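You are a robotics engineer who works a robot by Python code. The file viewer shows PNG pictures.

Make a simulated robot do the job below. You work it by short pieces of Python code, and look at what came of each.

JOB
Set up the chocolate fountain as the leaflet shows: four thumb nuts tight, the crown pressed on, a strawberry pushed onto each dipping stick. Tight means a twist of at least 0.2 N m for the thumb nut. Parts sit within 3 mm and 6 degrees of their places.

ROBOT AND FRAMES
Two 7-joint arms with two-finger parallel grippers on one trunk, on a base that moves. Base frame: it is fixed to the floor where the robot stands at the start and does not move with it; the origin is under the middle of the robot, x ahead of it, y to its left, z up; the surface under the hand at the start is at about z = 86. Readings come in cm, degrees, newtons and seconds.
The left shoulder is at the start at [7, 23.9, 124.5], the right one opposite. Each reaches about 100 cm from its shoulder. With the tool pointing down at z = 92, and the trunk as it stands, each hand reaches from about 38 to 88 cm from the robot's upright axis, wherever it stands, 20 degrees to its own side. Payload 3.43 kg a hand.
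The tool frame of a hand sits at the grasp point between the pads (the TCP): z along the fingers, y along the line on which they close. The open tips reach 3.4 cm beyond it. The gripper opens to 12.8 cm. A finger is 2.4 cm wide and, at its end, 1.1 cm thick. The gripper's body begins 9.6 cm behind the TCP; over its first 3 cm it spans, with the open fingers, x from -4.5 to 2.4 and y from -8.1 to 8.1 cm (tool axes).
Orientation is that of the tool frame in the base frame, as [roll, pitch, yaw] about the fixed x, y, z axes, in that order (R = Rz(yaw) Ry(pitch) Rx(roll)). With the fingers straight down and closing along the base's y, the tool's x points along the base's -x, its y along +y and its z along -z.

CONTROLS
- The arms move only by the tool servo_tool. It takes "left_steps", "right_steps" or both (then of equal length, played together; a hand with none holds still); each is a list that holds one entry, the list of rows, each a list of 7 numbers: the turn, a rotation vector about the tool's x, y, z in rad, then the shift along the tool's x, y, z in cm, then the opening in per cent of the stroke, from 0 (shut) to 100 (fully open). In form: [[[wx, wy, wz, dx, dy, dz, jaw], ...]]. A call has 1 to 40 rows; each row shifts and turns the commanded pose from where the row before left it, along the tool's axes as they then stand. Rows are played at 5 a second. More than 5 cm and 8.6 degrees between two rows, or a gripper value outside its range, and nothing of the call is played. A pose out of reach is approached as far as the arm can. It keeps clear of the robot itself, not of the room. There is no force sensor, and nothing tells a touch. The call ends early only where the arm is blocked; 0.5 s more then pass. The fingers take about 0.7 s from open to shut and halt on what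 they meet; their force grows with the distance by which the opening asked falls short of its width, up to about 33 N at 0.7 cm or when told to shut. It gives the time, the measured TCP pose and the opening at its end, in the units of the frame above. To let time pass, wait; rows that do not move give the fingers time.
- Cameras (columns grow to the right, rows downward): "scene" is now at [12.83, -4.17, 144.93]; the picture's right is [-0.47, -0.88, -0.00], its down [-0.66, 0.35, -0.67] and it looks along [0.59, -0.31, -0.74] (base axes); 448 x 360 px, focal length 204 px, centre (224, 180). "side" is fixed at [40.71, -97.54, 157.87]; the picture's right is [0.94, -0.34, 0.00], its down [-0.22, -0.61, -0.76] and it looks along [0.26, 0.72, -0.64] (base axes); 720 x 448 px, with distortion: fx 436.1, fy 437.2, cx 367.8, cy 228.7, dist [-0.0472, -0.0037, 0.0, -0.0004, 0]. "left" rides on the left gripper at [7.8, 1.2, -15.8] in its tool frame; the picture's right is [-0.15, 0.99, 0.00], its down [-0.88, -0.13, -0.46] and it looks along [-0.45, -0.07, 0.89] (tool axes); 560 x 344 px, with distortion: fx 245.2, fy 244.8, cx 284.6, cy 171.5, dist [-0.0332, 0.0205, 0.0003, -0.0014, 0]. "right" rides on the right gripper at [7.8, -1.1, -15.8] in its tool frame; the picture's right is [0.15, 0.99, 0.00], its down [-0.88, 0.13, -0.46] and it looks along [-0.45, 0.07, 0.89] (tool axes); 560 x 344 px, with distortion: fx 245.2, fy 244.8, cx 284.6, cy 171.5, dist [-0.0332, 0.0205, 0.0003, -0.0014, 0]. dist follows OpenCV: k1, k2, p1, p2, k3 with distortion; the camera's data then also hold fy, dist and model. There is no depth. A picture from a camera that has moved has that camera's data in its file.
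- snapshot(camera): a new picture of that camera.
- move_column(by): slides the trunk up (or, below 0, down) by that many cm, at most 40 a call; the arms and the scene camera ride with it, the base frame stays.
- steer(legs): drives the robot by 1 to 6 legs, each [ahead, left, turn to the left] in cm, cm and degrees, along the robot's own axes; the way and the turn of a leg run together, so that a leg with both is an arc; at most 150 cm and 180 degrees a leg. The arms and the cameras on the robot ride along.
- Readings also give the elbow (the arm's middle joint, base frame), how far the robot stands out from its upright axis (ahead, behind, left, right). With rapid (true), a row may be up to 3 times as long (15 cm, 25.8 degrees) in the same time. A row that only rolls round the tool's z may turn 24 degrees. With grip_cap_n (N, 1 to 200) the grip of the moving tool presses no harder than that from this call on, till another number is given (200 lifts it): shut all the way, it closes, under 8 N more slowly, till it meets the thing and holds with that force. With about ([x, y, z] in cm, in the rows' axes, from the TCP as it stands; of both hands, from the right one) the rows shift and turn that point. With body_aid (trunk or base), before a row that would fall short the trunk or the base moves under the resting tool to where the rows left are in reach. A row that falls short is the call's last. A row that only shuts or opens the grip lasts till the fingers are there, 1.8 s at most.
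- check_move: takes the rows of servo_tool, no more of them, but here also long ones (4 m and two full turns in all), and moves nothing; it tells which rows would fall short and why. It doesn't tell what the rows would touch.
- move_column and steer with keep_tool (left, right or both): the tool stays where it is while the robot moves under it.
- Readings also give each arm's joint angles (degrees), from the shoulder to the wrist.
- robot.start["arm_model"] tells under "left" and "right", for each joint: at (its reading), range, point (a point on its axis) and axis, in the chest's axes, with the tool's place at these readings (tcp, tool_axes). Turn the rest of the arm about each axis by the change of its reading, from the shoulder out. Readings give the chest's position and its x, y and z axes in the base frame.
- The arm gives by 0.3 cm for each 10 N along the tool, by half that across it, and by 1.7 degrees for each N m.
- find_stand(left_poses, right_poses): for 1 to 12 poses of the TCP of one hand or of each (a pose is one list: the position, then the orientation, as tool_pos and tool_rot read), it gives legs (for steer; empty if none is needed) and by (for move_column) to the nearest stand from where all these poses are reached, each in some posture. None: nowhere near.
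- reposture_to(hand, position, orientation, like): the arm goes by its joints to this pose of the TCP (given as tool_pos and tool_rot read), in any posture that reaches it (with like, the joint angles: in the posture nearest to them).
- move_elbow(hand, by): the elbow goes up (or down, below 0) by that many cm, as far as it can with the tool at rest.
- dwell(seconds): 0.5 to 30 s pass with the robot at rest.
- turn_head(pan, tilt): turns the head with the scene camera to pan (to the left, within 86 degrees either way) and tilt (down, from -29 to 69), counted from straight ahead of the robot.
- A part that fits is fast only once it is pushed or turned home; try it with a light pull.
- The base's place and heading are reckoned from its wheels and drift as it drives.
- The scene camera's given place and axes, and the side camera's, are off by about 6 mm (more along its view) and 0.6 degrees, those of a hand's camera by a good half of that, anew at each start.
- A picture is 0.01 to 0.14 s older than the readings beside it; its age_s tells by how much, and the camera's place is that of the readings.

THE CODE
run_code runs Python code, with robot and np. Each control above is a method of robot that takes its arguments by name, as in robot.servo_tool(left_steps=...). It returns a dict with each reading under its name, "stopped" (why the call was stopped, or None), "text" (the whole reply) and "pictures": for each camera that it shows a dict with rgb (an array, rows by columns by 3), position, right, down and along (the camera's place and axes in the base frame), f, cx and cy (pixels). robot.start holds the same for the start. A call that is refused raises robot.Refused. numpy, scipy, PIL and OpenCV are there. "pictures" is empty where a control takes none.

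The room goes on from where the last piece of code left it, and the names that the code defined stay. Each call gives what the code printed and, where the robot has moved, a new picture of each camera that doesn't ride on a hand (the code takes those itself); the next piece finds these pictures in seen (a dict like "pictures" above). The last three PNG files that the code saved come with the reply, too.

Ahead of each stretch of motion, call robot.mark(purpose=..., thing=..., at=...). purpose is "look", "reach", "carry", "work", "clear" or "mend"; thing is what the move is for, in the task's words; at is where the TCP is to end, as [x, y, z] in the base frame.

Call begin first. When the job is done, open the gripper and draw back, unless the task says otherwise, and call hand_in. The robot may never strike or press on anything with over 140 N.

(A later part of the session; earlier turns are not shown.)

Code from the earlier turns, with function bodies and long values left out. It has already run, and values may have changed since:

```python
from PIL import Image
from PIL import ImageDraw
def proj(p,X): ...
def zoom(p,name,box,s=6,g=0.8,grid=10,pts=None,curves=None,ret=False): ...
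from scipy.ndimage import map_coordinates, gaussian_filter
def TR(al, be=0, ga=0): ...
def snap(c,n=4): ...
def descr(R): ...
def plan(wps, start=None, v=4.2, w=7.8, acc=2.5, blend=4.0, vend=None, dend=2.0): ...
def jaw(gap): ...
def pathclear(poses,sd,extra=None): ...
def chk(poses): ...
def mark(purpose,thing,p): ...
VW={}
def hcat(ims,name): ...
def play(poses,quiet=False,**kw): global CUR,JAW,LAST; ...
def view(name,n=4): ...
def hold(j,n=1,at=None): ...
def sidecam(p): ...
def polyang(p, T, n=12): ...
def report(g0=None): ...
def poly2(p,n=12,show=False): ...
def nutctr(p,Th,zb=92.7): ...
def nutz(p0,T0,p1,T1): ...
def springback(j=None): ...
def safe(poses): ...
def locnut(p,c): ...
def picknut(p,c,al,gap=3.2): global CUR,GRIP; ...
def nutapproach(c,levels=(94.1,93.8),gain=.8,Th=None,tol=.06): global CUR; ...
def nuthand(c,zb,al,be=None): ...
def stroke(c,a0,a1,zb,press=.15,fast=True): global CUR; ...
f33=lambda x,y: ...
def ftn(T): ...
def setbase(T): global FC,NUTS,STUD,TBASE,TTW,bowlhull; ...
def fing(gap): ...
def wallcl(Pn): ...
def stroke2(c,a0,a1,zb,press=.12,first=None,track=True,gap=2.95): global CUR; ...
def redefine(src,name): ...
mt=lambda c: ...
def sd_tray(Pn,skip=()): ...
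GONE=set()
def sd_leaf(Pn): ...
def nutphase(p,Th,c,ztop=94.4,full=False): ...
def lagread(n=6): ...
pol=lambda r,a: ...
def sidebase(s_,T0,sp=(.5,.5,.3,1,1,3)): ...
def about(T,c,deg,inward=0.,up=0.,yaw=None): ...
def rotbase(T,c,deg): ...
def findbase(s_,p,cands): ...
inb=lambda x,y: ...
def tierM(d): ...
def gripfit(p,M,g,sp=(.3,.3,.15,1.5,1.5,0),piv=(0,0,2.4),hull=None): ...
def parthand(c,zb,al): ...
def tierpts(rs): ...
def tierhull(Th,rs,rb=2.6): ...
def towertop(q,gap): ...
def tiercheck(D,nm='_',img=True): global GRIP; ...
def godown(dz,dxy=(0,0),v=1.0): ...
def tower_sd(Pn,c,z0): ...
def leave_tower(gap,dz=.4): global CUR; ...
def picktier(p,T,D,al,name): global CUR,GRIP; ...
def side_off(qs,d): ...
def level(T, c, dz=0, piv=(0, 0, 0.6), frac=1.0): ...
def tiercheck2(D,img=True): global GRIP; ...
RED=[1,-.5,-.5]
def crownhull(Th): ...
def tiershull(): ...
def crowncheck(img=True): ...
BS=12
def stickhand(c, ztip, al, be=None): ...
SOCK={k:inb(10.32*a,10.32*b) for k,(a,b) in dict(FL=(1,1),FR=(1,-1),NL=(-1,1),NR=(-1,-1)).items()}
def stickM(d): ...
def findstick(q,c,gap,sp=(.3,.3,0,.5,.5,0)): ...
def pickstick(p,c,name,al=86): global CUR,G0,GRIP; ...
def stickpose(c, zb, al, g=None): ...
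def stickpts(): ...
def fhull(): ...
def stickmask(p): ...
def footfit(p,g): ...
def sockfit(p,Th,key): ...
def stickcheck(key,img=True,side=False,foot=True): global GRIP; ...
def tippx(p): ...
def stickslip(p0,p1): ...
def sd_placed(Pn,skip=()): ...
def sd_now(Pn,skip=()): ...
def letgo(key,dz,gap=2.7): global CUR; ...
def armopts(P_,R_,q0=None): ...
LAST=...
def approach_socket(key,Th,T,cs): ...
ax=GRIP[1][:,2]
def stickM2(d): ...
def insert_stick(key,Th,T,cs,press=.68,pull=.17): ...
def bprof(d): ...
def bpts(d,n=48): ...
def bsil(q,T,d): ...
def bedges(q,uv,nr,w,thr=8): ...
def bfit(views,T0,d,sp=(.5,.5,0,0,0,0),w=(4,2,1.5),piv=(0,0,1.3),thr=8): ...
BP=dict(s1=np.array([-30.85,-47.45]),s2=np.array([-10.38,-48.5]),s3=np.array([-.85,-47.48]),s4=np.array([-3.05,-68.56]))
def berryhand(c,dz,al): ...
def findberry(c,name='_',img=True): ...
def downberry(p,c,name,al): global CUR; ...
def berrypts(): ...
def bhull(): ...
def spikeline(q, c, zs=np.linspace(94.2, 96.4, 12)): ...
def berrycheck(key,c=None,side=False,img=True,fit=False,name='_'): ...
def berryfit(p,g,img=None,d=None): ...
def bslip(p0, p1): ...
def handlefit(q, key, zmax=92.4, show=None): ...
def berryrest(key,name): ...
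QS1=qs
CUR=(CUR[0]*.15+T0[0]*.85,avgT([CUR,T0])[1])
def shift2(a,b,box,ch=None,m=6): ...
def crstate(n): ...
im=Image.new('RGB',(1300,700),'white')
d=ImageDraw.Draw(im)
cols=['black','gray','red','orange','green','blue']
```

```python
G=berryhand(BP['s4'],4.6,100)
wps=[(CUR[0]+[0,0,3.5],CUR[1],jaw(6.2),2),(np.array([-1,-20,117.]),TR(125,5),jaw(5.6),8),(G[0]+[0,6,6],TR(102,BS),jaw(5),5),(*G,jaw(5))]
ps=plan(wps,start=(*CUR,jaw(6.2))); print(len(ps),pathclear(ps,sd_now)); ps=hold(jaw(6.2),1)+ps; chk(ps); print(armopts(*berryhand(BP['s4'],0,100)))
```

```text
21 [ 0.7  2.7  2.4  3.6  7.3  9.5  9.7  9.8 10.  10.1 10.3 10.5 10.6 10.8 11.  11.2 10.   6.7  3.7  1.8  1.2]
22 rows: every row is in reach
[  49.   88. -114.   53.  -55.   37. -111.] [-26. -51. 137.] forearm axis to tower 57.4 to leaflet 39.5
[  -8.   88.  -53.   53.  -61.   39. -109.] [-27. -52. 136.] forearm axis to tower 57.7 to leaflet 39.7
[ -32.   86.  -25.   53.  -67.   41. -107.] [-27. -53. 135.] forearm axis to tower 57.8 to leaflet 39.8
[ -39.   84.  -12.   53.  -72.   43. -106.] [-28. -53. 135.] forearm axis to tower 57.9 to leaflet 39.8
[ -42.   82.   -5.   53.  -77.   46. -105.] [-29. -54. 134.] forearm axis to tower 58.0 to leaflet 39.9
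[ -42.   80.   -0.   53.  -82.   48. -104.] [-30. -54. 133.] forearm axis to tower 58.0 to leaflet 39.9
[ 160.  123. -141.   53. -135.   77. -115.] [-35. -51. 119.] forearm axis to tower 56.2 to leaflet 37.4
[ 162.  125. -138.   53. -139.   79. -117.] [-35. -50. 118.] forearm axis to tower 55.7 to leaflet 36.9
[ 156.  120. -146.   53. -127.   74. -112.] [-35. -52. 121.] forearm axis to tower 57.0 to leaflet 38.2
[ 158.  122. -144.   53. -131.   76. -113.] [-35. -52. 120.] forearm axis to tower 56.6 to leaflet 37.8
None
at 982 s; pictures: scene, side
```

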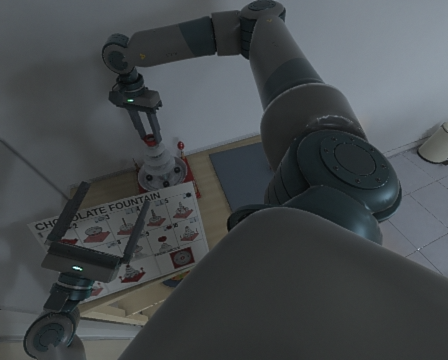

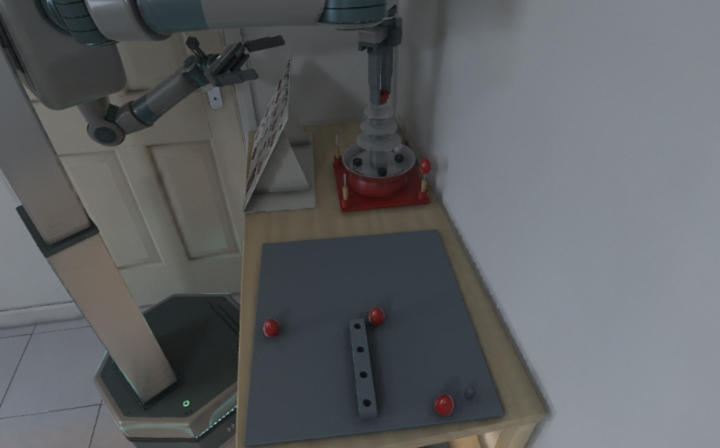

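```python
mark('clear','crown',CUR[0]+[0,0,3.5]); play(ps[:1],quiet=True); print(LAST['right_finger_gap']); assert LAST['right_finger_gap']>5.6
mark('reach','strawberry',berryhand(BP['s4'],0,100)[0]); play(ps[1:],grip_cap_n=14)
T=findberry(BP['s4'],'q2')
s=sidecam(snap('side',24)); zoom(s,'s.png',(362,80,398,120),16,grid=5); SCR=s
```

```text
6.25
t=987.4 stop=None read tips [ -2.8 -68.8  91.5] ori [99.8 11.9 -0. ] gap 5.06 q [94.3, 97.0, -140.5, 59.5, -77.6, 47.6, -102.2] elbow [-30. -55. 138.] chest z 140.82
   read-cmd [ 0.22 -0.05 -0.07] rot [ 0.1   0.02 -0.2 ] | cam-cmd [ 0.13 -0.07 -0.14] rot [ 0.18  0.09 -0.12]
berry [ -2.95 -68.46  86.5 ] {'n': 39, 'inl': 22, 'med': 0.27, 'mean': 0.12} free z [ -2.94 -68.71  86.09] {'n': 38, 'inl': 23, 'med': 0.22, 'mean': 0.04}
r.png px = 239.556 + x/9, 92.5556 + y/9
s.png px = 361.531 + x/16, 79.5312 + y/16
at 987 s; pictures: scene, side, r.png, s.png
```

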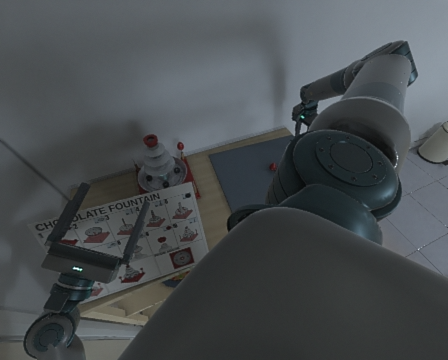

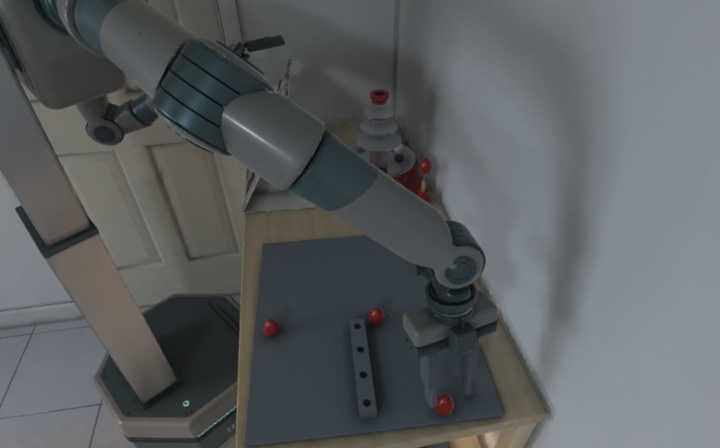

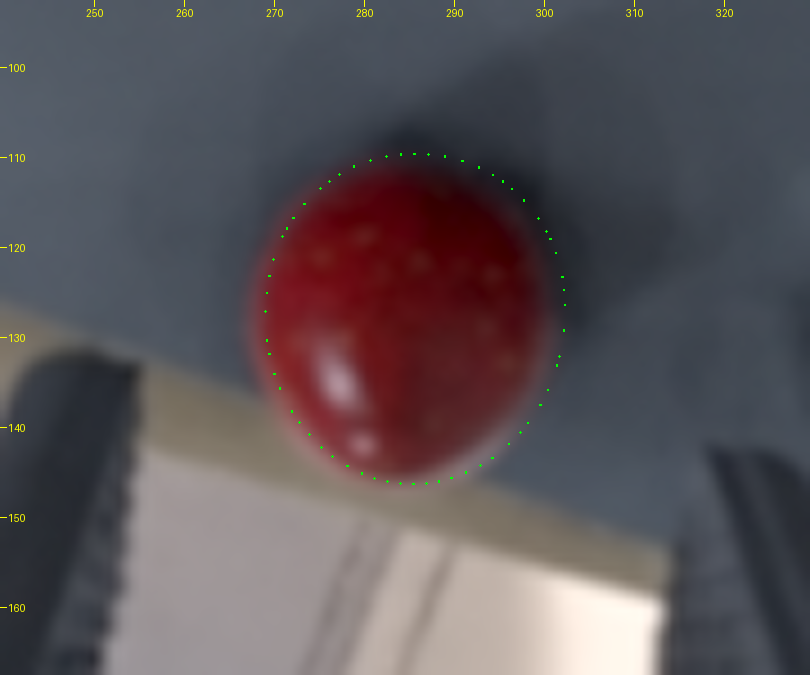

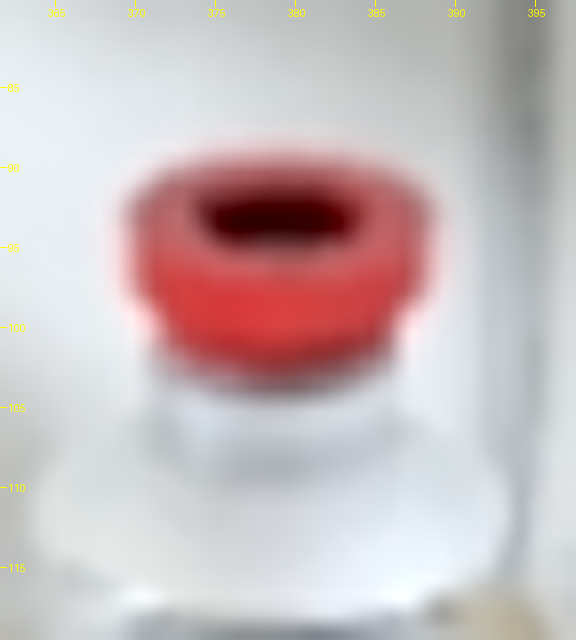

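```python
g0=downberry(VW['q2'],T[0][:2]+[-.11,-.05],'s4',100); g1=berryfit(VW['pre_s4'],g0,img='s.png')
```

```text
[7.1 6.9 6.6 6.3 6.3]
t=989.2 stop=None read tips [ -2.86 -68.81  87.07] ori [99.8 11.9 -0.1] gap 4.72 q [80.5, 88.1, -147.6, 54.4, -53.1, 35.4, -111.0] elbow [-25. -51. 138.] chest z 140.35
   read-cmd [ 0.17 -0.11  0.1 ] rot [ 0.12 -0.08 -0.18] | cam-cmd [-0.03 -0.12  0.06] rot [ 0.18 -0.06 -0.06]
berry [ -3.04 -68.49  86.5 ] {'n': 39, 'inl': 20, 'med': 0.39, 'mean': 0.27} free z [ -3.01 -68.6   86.31] {'n': 40, 'inl': 17, 'med': 0.53, 'mean': 0.01}
r.png px = 238.556 + x/9, 119.556 + y/9
widest ring in tool [ 0.15 -0.03  2.53] foot [ 0.43 -0.03  3.87]
berry in tool [ 0.43 -0.03  3.87] grow px -0.13 26 0.33
s.png px = 244.556 + x/9, 117.556 + y/9
at 989 s; pictures: scene, side, r.png, s.png
```

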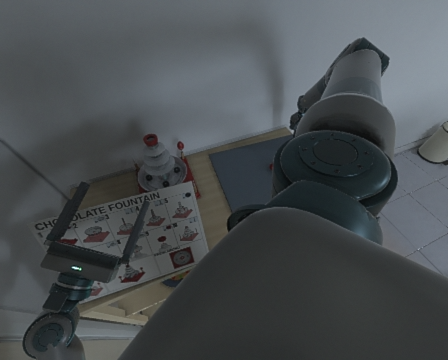

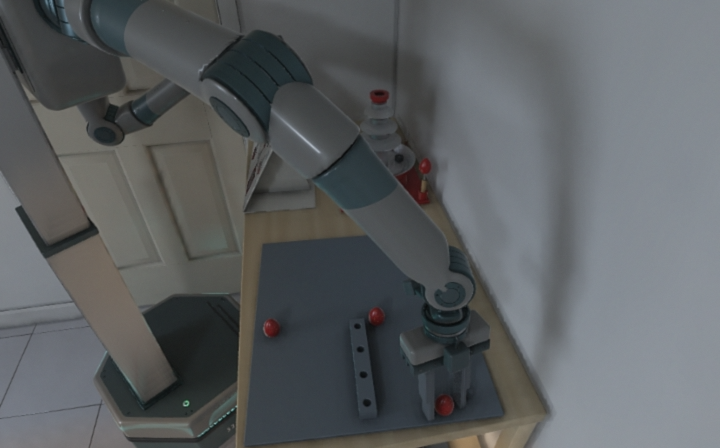

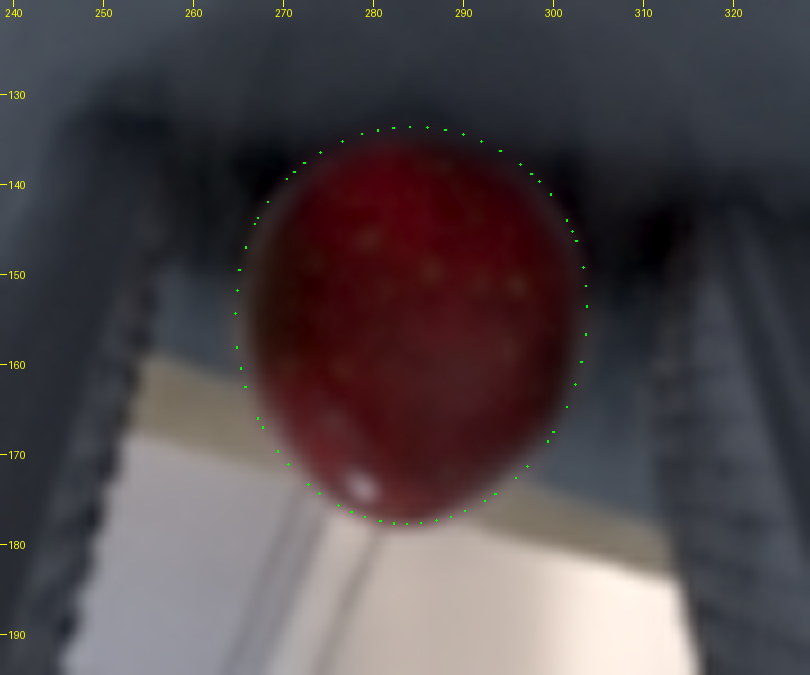

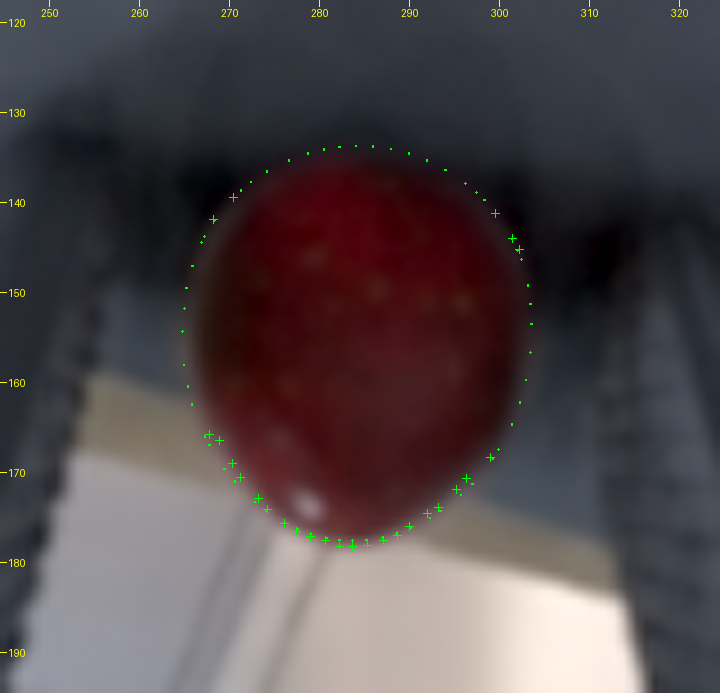

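```python
play(hold(0,1),grip_cap_n=14); GONE.add('s4'); p=view('gr_s4',8); GRIP=(np.array([.39,0,3.87]),g0[1]); G0=g0
BOFF=.2
def bgoal(key,al,c=None): return (SOCK[key] if c is None else c)+BOFF*np.array([np.cos(np.radians(al)),np.sin(np.radians(al))])
G=stickpose(bgoal('FL',180),98.9,180); print(G[0],descr(G[1]))
wps=[(CUR[0]+[0,0,4],CUR[1],0,2),(np.array([3.,-42,105.5]),TR(135,BS),0,10),(np.array([9.0,-18,107.]),G[1],0,6),(np.array([9.8,5.5,106.]),G[1],0,3),(*G,0)]
ps=plan(wps,v=4.0); print(len(ps),pathclear(ps,sd_now,berrypts())); chk(ps); armopts(*G)
```

```text
t=990.4 stop=None read tips [ -2.79 -68.6   87.02] ori [99.9 11.6  0. ] gap 3.09 q [79.9, 87.7, -147.6, 53.8, -51.6, 35.6, -112.0] elbow [-25. -51. 137.] chest z 140.35
   read-cmd [0.24 0.09 0.05] rot [ 0.39  0.07 -0.1 ] | cam-cmd [0.11 0.1  0.1 ] rot [ 0.31  0.11 -0.07]
[  9.99   9.33 102.77] [179.98  11.87  -0.09]
24 [ 8.7  9.2 10.2 10.1  9.4  8.8  8.2  7.7  7.2  6.8  6.5  6.2  5.5  4.7  4.1  3.7  3.1  3.   3.2  3.   2.9  2.8  2.7  2. ]
24 rows: every row is in reach
[ 102.   31. -143.   74.  -76.   46. -108.] [-10. -13. 146.] forearm axis to tower 15.9 to leaflet 29.2
[ 100.   33. -138.   74.  -80.   49. -107.] [-10. -15. 145.] forearm axis to tower 15.9 to leaflet 29.1
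[  98.   35. -132.   74.  -84.   52. -106.] [ -9. -16. 143.] forearm axis to tower 15.9 to leaflet 29.0
[  96.   37. -126.   74.  -88.   56. -106.] [ -9. -17. 142.] forearm axis to tower 15.9 to leaflet 28.9
[  93.   38. -121.   74.  -92.   59. -106.] [ -9. -18. 141.] forearm axis to tower 15.8 to leaflet 28.7
[  90.   40. -114.   74.  -96.   62. -106.] [ -9. -18. 139.] forearm axis to tower 15.6 to leaflet 28.3
[  86.   41. -108.   74.  -99.   66. -107.] [ -9. -19. 137.] forearm axis to tower 15.5 to leaflet 27.8
[  83.   41. -102.   74. -103.   69. -108.] [-10. -20. 136.] forearm axis to tower 15.3 to leaflet 26.8
[  79.   42.  -95.   74. -106.   72. -108.] [-10. -20. 134.] forearm axis to tower 15.0 to leaflet 25.8
[  76.   42.  -88.   74. -109.   75. -109.] [-10. -20. 132.] forearm axis to tower 14.7 to leaflet 24.6
[  72.   42.  -82.   74. -113.   78. -111.] [-10. -20. 131.] forearm axis to tower 14.4 to leaflet 23.5
[  69.   41.  -75.   74. -116.   81. -112.] [-11. -20. 129.] forearm axis to tower 14.1 to leaflet 22.2
[  65.   40.  -69.   74. -120.   84. -114.] [-11. -20. 127.] forearm axis to tower 13.7 to leaflet 20.9
[  62.   39.  -63.   74. -124.   87. -115.] [-12. -20. 126.] forearm axis to tower 13.2 to leaflet 19.5
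[  59.   38.  -57.   74. -127.   90. -117.] [-13. -19. 124.] forearm axis to tower 12.6 to leaflet 18.1
[  57.   36.  -51.   74. -131.   93. -119.] [-13. -19. 122.] forearm axis to tower 11.9 to leaflet 16.6
[  54.   34.  -45.   74. -135.   95. -122.] [-14. -18. 121.] forearm axis to tower 11.3 to leaflet 15.0
[  52.   32.  -40.   74. -139.   97. -124.] [-15. -17. 120.] forearm axis to tower 10.7 to leaflet 13.4
[  50.   30.  -34.   74. -143.   99. -127.] [-15. -17. 118.] forearm axis to tower 10.1 to leaflet 11.8
at 990 s; pictures: scene, side
```

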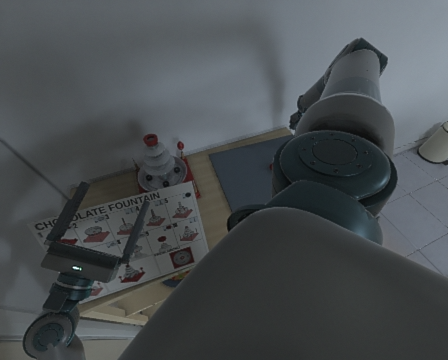

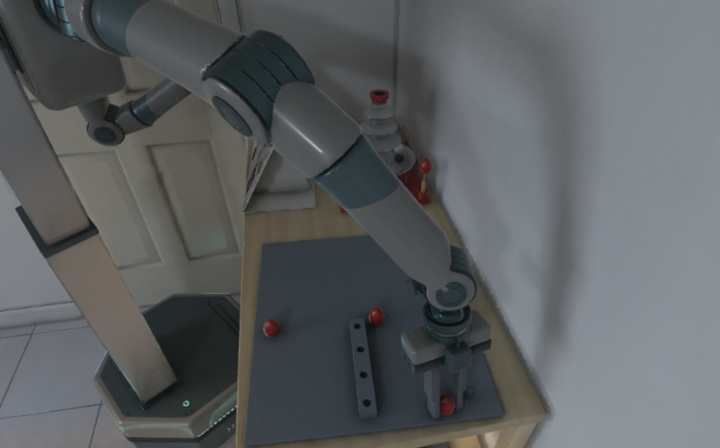

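```python
pg=view('gr_s4',24)
hcat([zoom(VW[n],'',(260,126,308,184),12,g=.55,ret=True) for n in ('pre_s4','gr_s4')],'r.png')
print(bslip(VW['pre_s4'],VW['gr_s4'])); berryfit(pg,GRIP)
s=sidecam(snap('side',24)); u=proj(s,np.r_[BP['s4'],88.2])[0]; box_=(u[0]-20,u[1]-20,u[0]+20,u[1]+20)
hcat([zoom(s_,'',box_,15,grid=5,ret=True) for s_ in (QS1,s)],'s.png'); print(shift2(QS1,s,(u[0]-6,u[1]-12,u[0]+6,u[1]+13),RED,3))
```

```text
[(0.3, 0.21, 0.84), (0.08, 0.29, 0.97)]
berry in tool [ 0.41 -0.01  3.87] grow px -0.05 28 0.29
[4.15 0.55]
at 990 s; pictures: r.png, s.png
```

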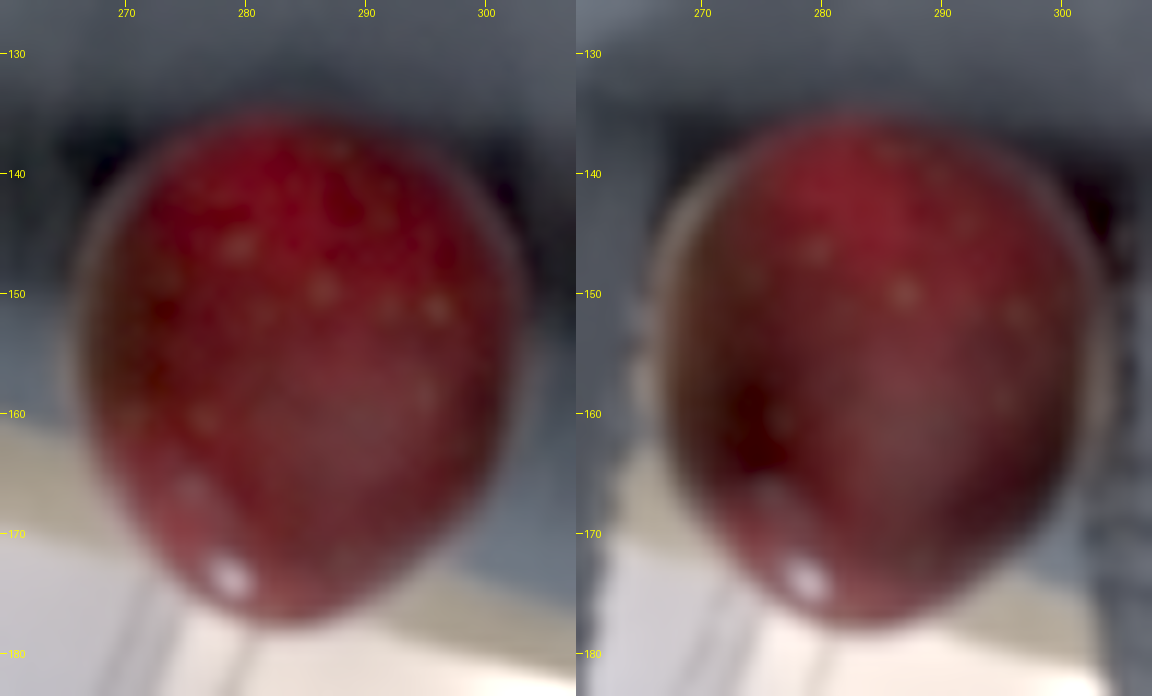

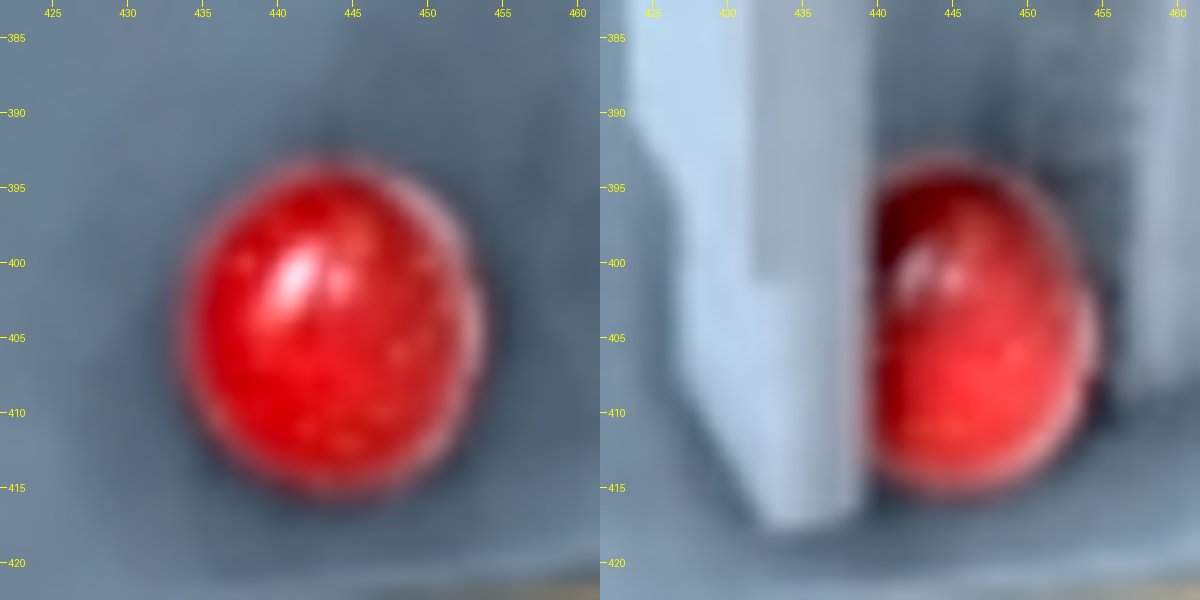

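```python
mark('carry','strawberry',G[0]); play(ps[:11]+ps[11:]); 
GRIP=berryfit(view('_',10),GRIP,img='t.png')
Th,T,q=berrycheck('FL',name='hov_FL',side=True); o,lat=spikeline(q,SOCK['FL']); print(o); handlefit(q,'FL')
```

```text
t=995.8 stop=None read tips [10.49  9.46 99.45] ori [-179.9   11.9   -0.5] gap 3.09 q [81.5, 42.3, -97.8, 76.5, -104.8, 71.1, -106.7] elbow [-10. -21. 135.] chest z 140.22
   read-cmd [-0.2   0.1   0.01] rot [ 0.4  -0.03  0.2 ] | cam-cmd [-0.08  0.19  0.07] rot [0.4  0.02 0.35]
berry in tool [ 0.37 -0.01  3.87] grow px -0.73 42 0.17
t.png px = 244.556 + x/9, 117.556 + y/9
hand-prior [-0.07 -0.11  0.06] [-0.03  0.03 -0.01] hand-cmd [-0.21  0.04  0.11] [0.37 0.02 0.27] 54 0.13
berry foot [10.21  9.39 99.01] off [-0.39  0.05] tilt [ 0.02 -0.37]
r.png px = 249.562 + x/8, 79.5625 + y/8
s.png px = 390.528 + x/18, 105.528 + y/18
[ 0.06  0.07  0.07  0.48  0.48  0.49  0.49  0.49  0.49  0.03 -0.02  0.1 ]
handle top off [-0.45 -0.  ] tip off [-0.83 -0.  ] 21 14 0.21
at 996 s; pictures: scene, side, t.png, r.png, s.png
```

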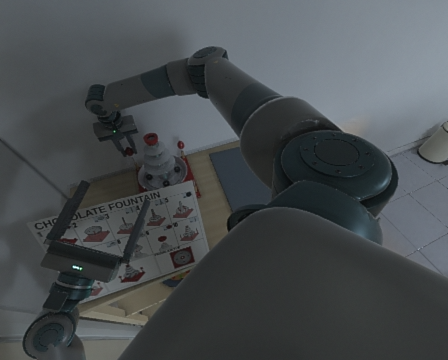

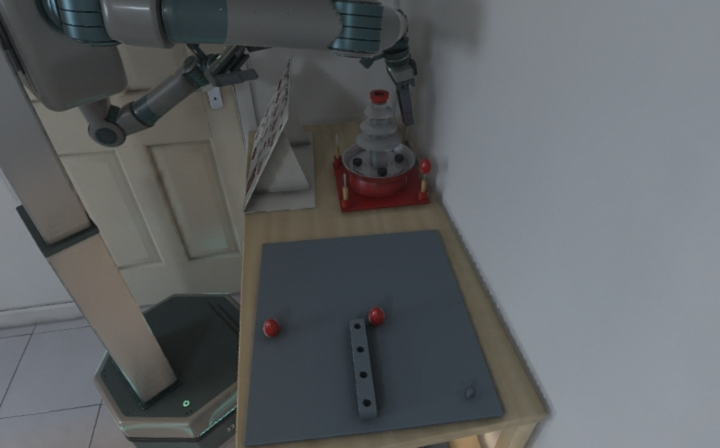

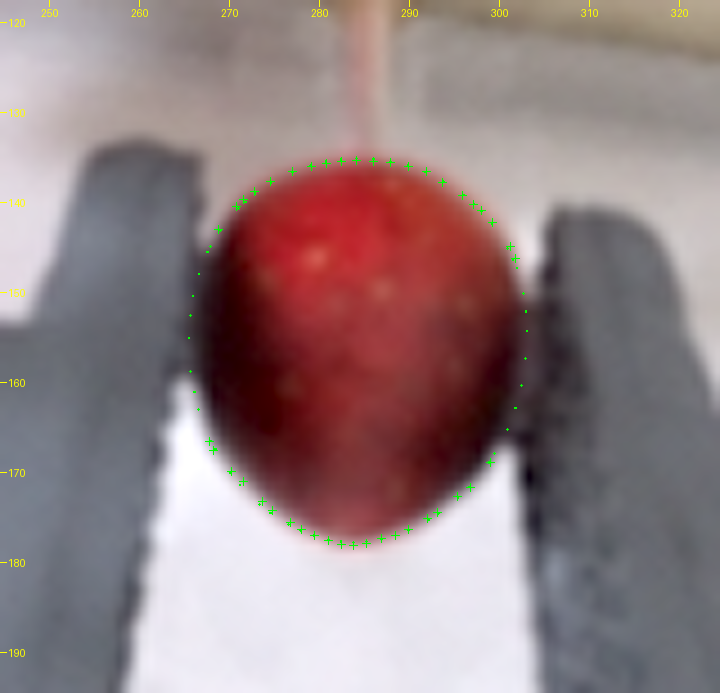

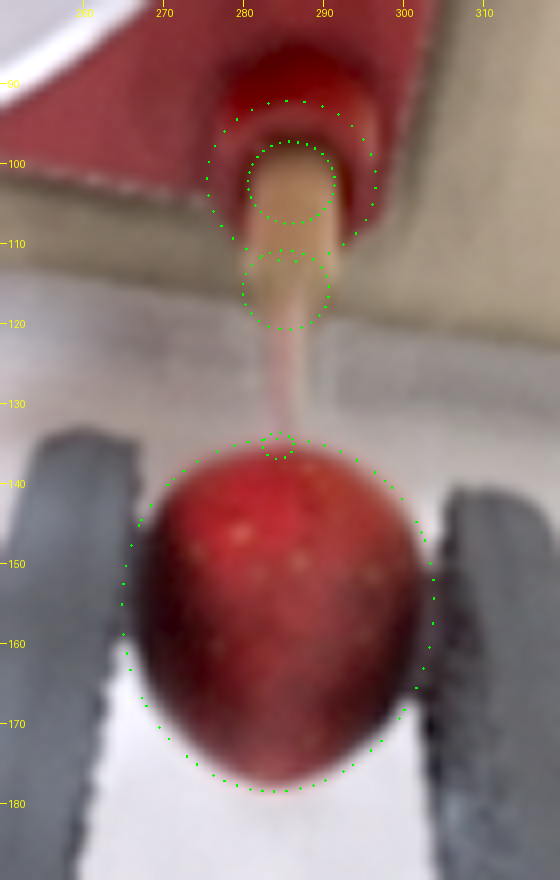

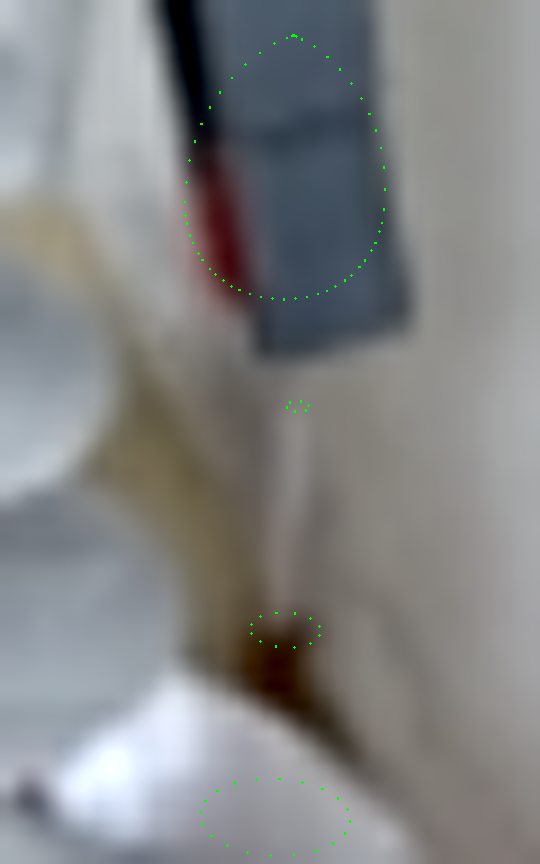

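```python
cs=SOCK['FL']+[0,.08]; goal=cs+[-.18,0]
godown(97.3-T[0][2],goal-T[0][:2],v=.6); Th,T,q=berrycheck('FL',cs,side=True,name='b1_FL'); print('to goal',goal-T[0][:2]); base=(Th[0]-CUR[0])[2]
```

```text
hand-prior [-0.13 -0.08  0.04] [-0.02  0.05 -0.01] hand-cmd [-0.17  0.01  0.14] [0.36 0.1  0.23] 58 0.19
berry foot [10.46  9.39 97.33] off [-0.15 -0.03] tilt [ 0.1  -0.36]
r.png px = 249.562 + x/8, 79.5625 + y/8
s.png px = 390.528 + x/18, 105.528 + y/18
to goal [-0.03  0.03]
at 997 s; pictures: scene, side, r.png, s.png
```

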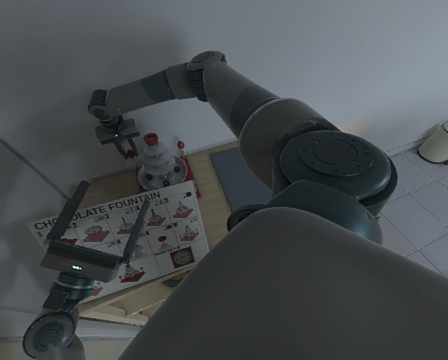

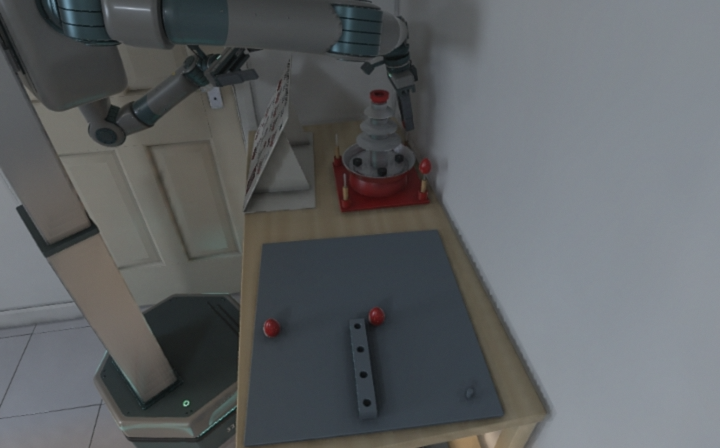

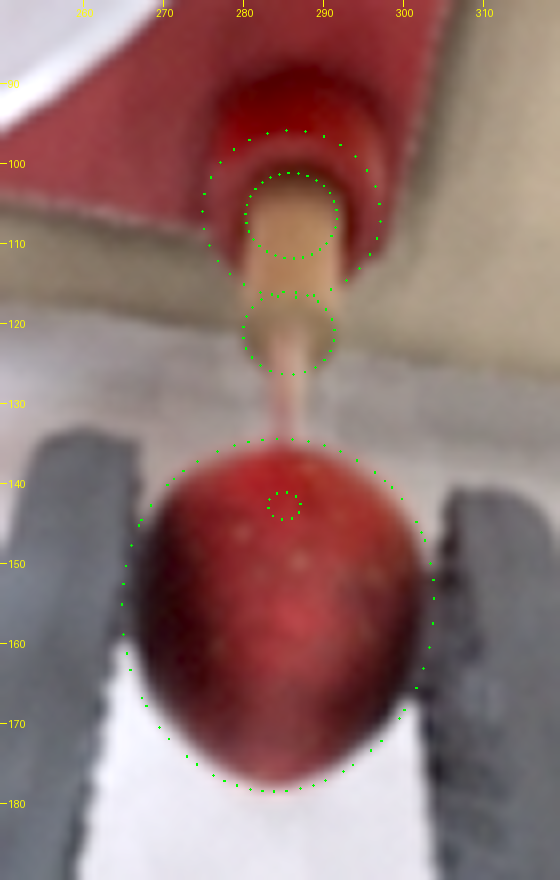

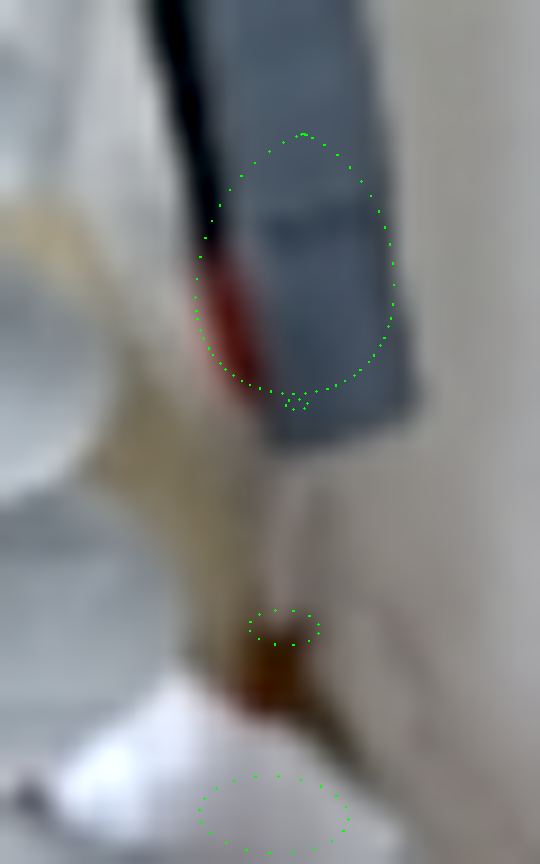

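```python
src='''
def pushberry(key,cs,goal,Th,T,press=.68,side=False):
    b0=(Th[0]-CUR[0])[2]; pa=VW['b1_'+key]; e=np.r_[goal-T[0][:2],0]; D=T[0][2]-96.3
    mark('work','strawberry',CUR[0]+e-[0,0,T[0][2]-95.5])
    play([(CUR[0]+e*t+[0,0,-z*D],CUR[1],0) for t,z in ((.9,.12),(1,.4),(1,.72),(1,1))],quiet=True)
    Th,T,q=berrycheck(key,cs,name='b2_'+key); b1=(Th[0]-CUR[0])[2]; sl=bslip(pa,VW['b2_'+key]); print('   entry N',round((b1-b0)*33,1),sl)
    if b1-b0>.2 or abs(sl[1][1])>.5: print('CAUGHT?'); return None
    base=(b0+b1)/2; d1=95.5-T[0][2]; e=np.r_[np.clip(goal-T[0][:2],-.1,.1),0]*.6
    play([(CUR[0]+e+[0,0,z],CUR[1],0) for z in (d1*.3,d1*.7,d1,d1-press*.45,d1-press*.8,d1-press)],quiet=True,grip_cap_n=26)
    Th,T,q=berrycheck(key,cs,name='b3_'+key,side=side); df=(Th[0]-CUR[0])[2]-base; print('   press N',round(df*33,1),bslip(pa,VW['b3_'+key]),LAST['right_finger_gap'])
    return Th,T,df,base
'''
exec(src); out=pushberry('FL',cs,goal,Th,T,side=True)
```

```text
hand-prior [-0.16 -0.08  0.1 ] [-0.04  0.06 -0.01] hand-cmd [-0.21 -0.01  0.03] [0.34 0.03 0.31] 54 0.16
berry foot [10.39  9.39 96.2 ] off [-0.21 -0.02] tilt [ 0.03 -0.34]
r.png px = 249.562 + x/8, 79.5625 + y/8
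   entry N -3.5 [(-0.17, 0.1, 0.97), (-0.03, -0.01, 1.0)]
hand-prior [-0.18 -0.1   0.11] [-0.03  0.06 -0.05] hand-cmd [-0.17  0.07  0.75] [0.03 0.14 0.22] 52 0.23
berry foot [10.44  9.46 95.54] off [-0.16  0.05] tilt [ 0.14 -0.03]
r.png px = 249.562 + x/8, 79.5625 + y/8
s.png px = 390.528 + x/18, 105.528 + y/18
   press N 22.0 [(-0.53, 0.13, 0.83), (-0.05, 0.06, 1.0)] 3.04
at 1000 s; pictures: scene, side, r.png, s.png
```

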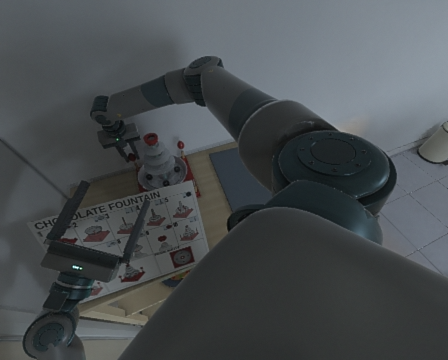

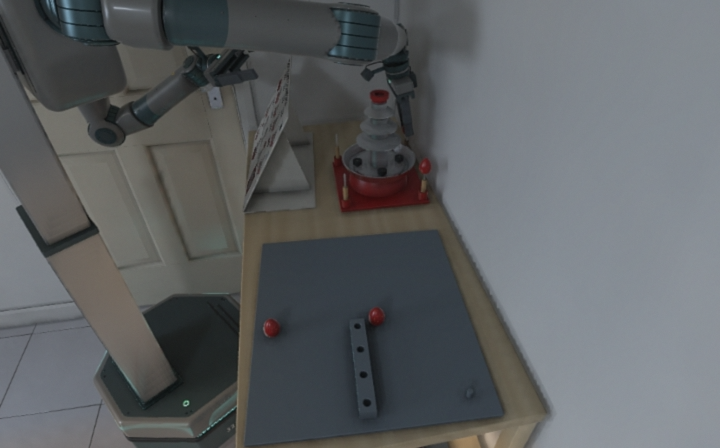

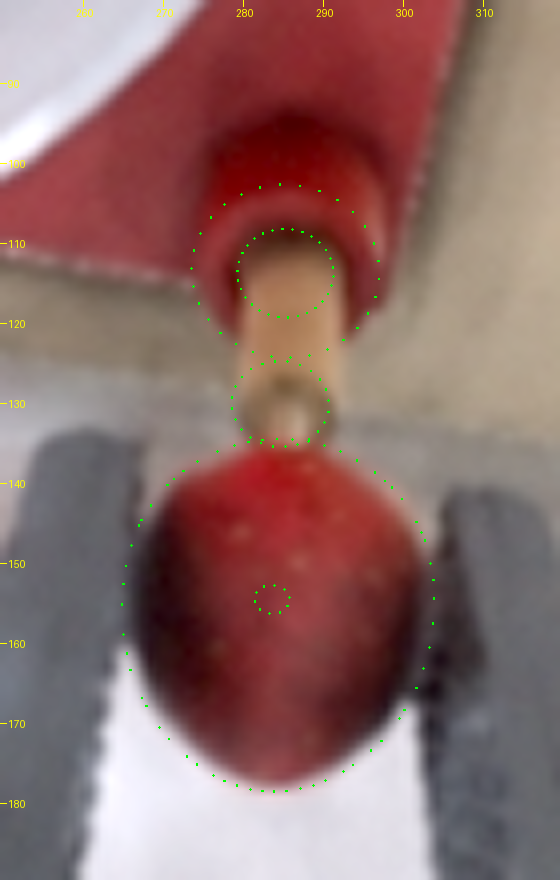

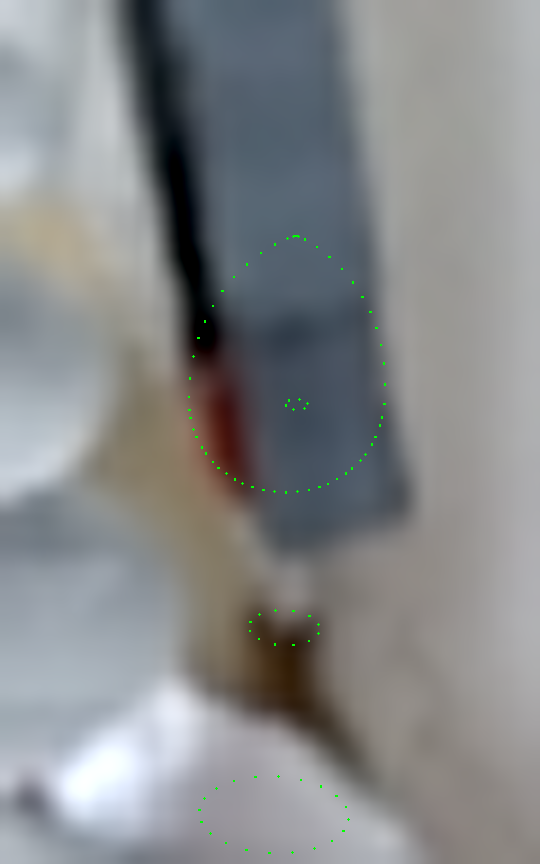

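```python
src='''
def pullberry(key,cs,df,dxy=(0,0),cap=1,n=''):
    godown(df+.03,dxy,v=.4); Th0,T0,q0=berrycheck(key,cs,name='b4_'+key+n,img=False); A=VW['b4_'+key+n]; A['side']=sidecam(snap('side',20))
    play([(CUR[0]+[0,0,z],CUR[1],0) for z in (0,0,.08,.22,.38,.52,.6)],quiet=True,grip_cap_n=cap)
    Th,T,q=berrycheck(key,cs,name='b5_'+key+n,img=False); B=VW['b5_'+key+n]; B['side']=sidecam(snap('side',20))
    print('   hand rose',(Th[0]-Th0[0]).round(2),'berry px',bslip(A,B),'handle top px',shift2(A,B,(279,122,292,133),m=4),'socket px',shift2(A,B,(272,92,300,108),m=4),'gap',B['gap'])
    hcat([zoom(p_,'',(260,92,308,184),9,g=.7,ret=True) for p_ in (A,B)],'r.png')
    u=proj(A['side'],np.r_[SOCK[key],94])[0]; hcat([zoom(p_['side'],'',(u[0]-11,u[1]-18,u[0]+11,u[1]+20),20,grid=5,ret=True) for p_ in (A,B)],'s.png')
    return Th0,Th,T
'''
exec(src); Th,T,df,base=out; Th0,Th,T=pullberry('FL',cs,df,(-.02,-.08))
```

```text
hand-prior [-0.09 -0.01  0.07] [-0.02  0.04 -0.03] hand-cmd [-0.16  0.12  0.04] [0.1  0.08 0.32] 54 0.14
berry foot [10.43  9.44 95.53] off [-0.17  0.03] tilt [ 0.08 -0.1 ]
hand-prior [-0.02  0.02  0.16] [-0.02  0.04 -0.03] hand-cmd [-0.21  0.06  0.03] [-0.06 -0.15  0.27] 55 0.22
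berry foot [10.4   9.37 96.12] off [-0.2  -0.04] tilt [-0.15  0.06]
   hand rose [-0.05 -0.06  0.59] berry px [(-0.07, -0.03, 0.98), (0.02, -0.08, 1.0)] handle top px [-0.1   0.23] socket px [ 0.9  -1.72] gap 3.13
at 1003 s; pictures: scene, side, r.png, s.png
```

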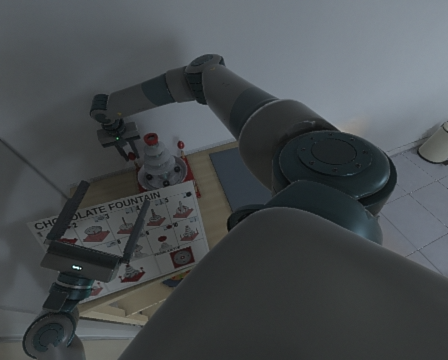

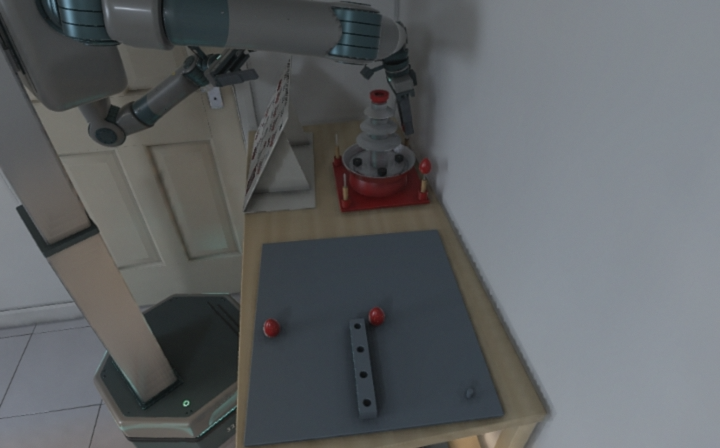

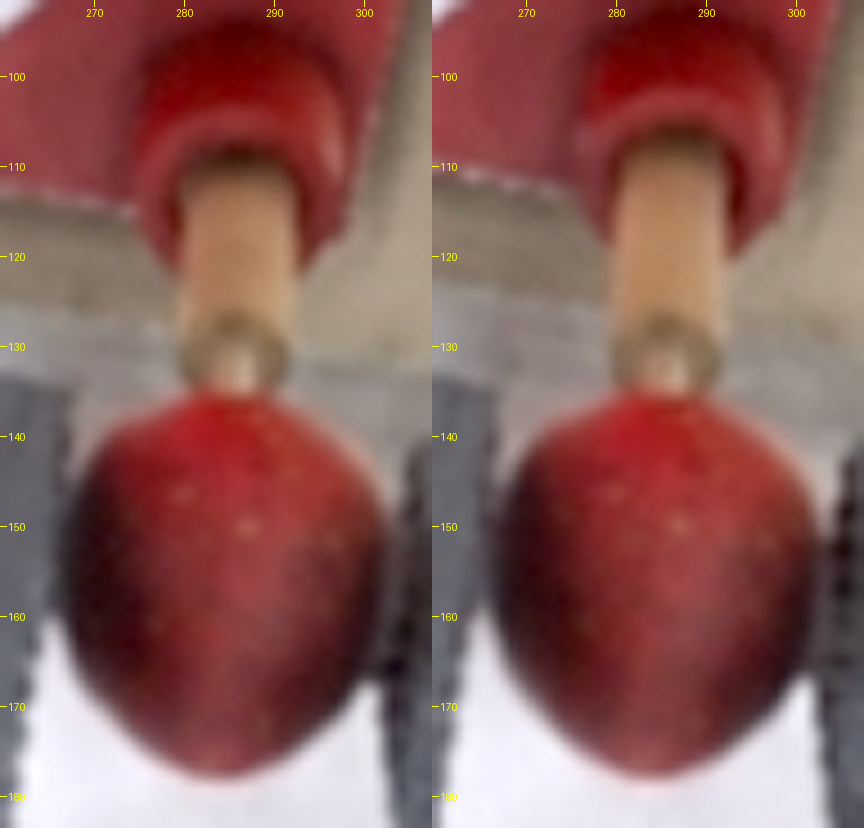

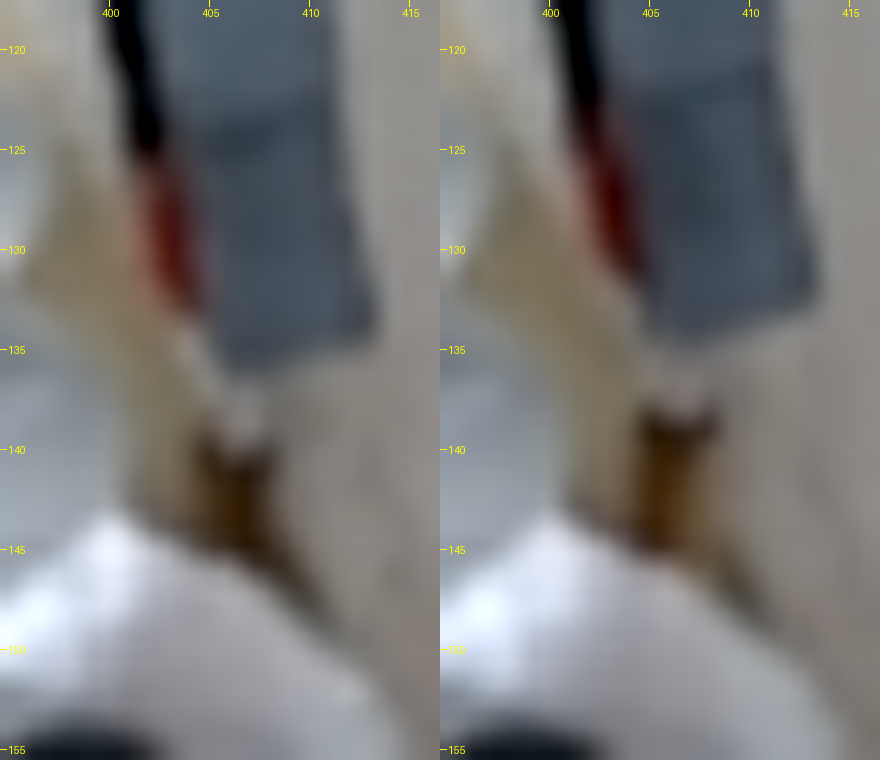

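```python
mark('work','dipping stick',CUR[0]+[0,0,3.2])
play([(CUR[0]+[0,0,z],CUR[1],0) for z in (0,.05,.45,1.1,1.9,2.7,3.2,3.3,3.0,2.5,2.2)],quiet=True,grip_cap_n=20)
Th,T,q=berrycheck('FL',cs,name='b6_FL',img=False); print(bslip(VW['b5_FL'],VW['b6_FL']),shift2(VW['b5_FL'],VW['b6_FL'],(279,122,292,133),m=4))
hcat([zoom(VW[n],'',(270,90,302,140),16,g=.7,ret=True) for n in ('b8_FR','b6_FL')],'r.png')
```

```text
hand-prior [ 0.03 -0.1   0.05] [ 0.01  0.01 -0.05] hand-cmd [-0.17  0.07  0.13] [-0.08 -0.05  0.24] 66 0.17
berry foot [10.43  9.38 98.41] off [-0.17 -0.03] tilt [-0.05  0.08]
[(-0.04, -0.15, 0.95), (0.0, 0.06, 1.0)] [ 0.22 -0.07]
at 1005 s; pictures: scene, side, r.png
```

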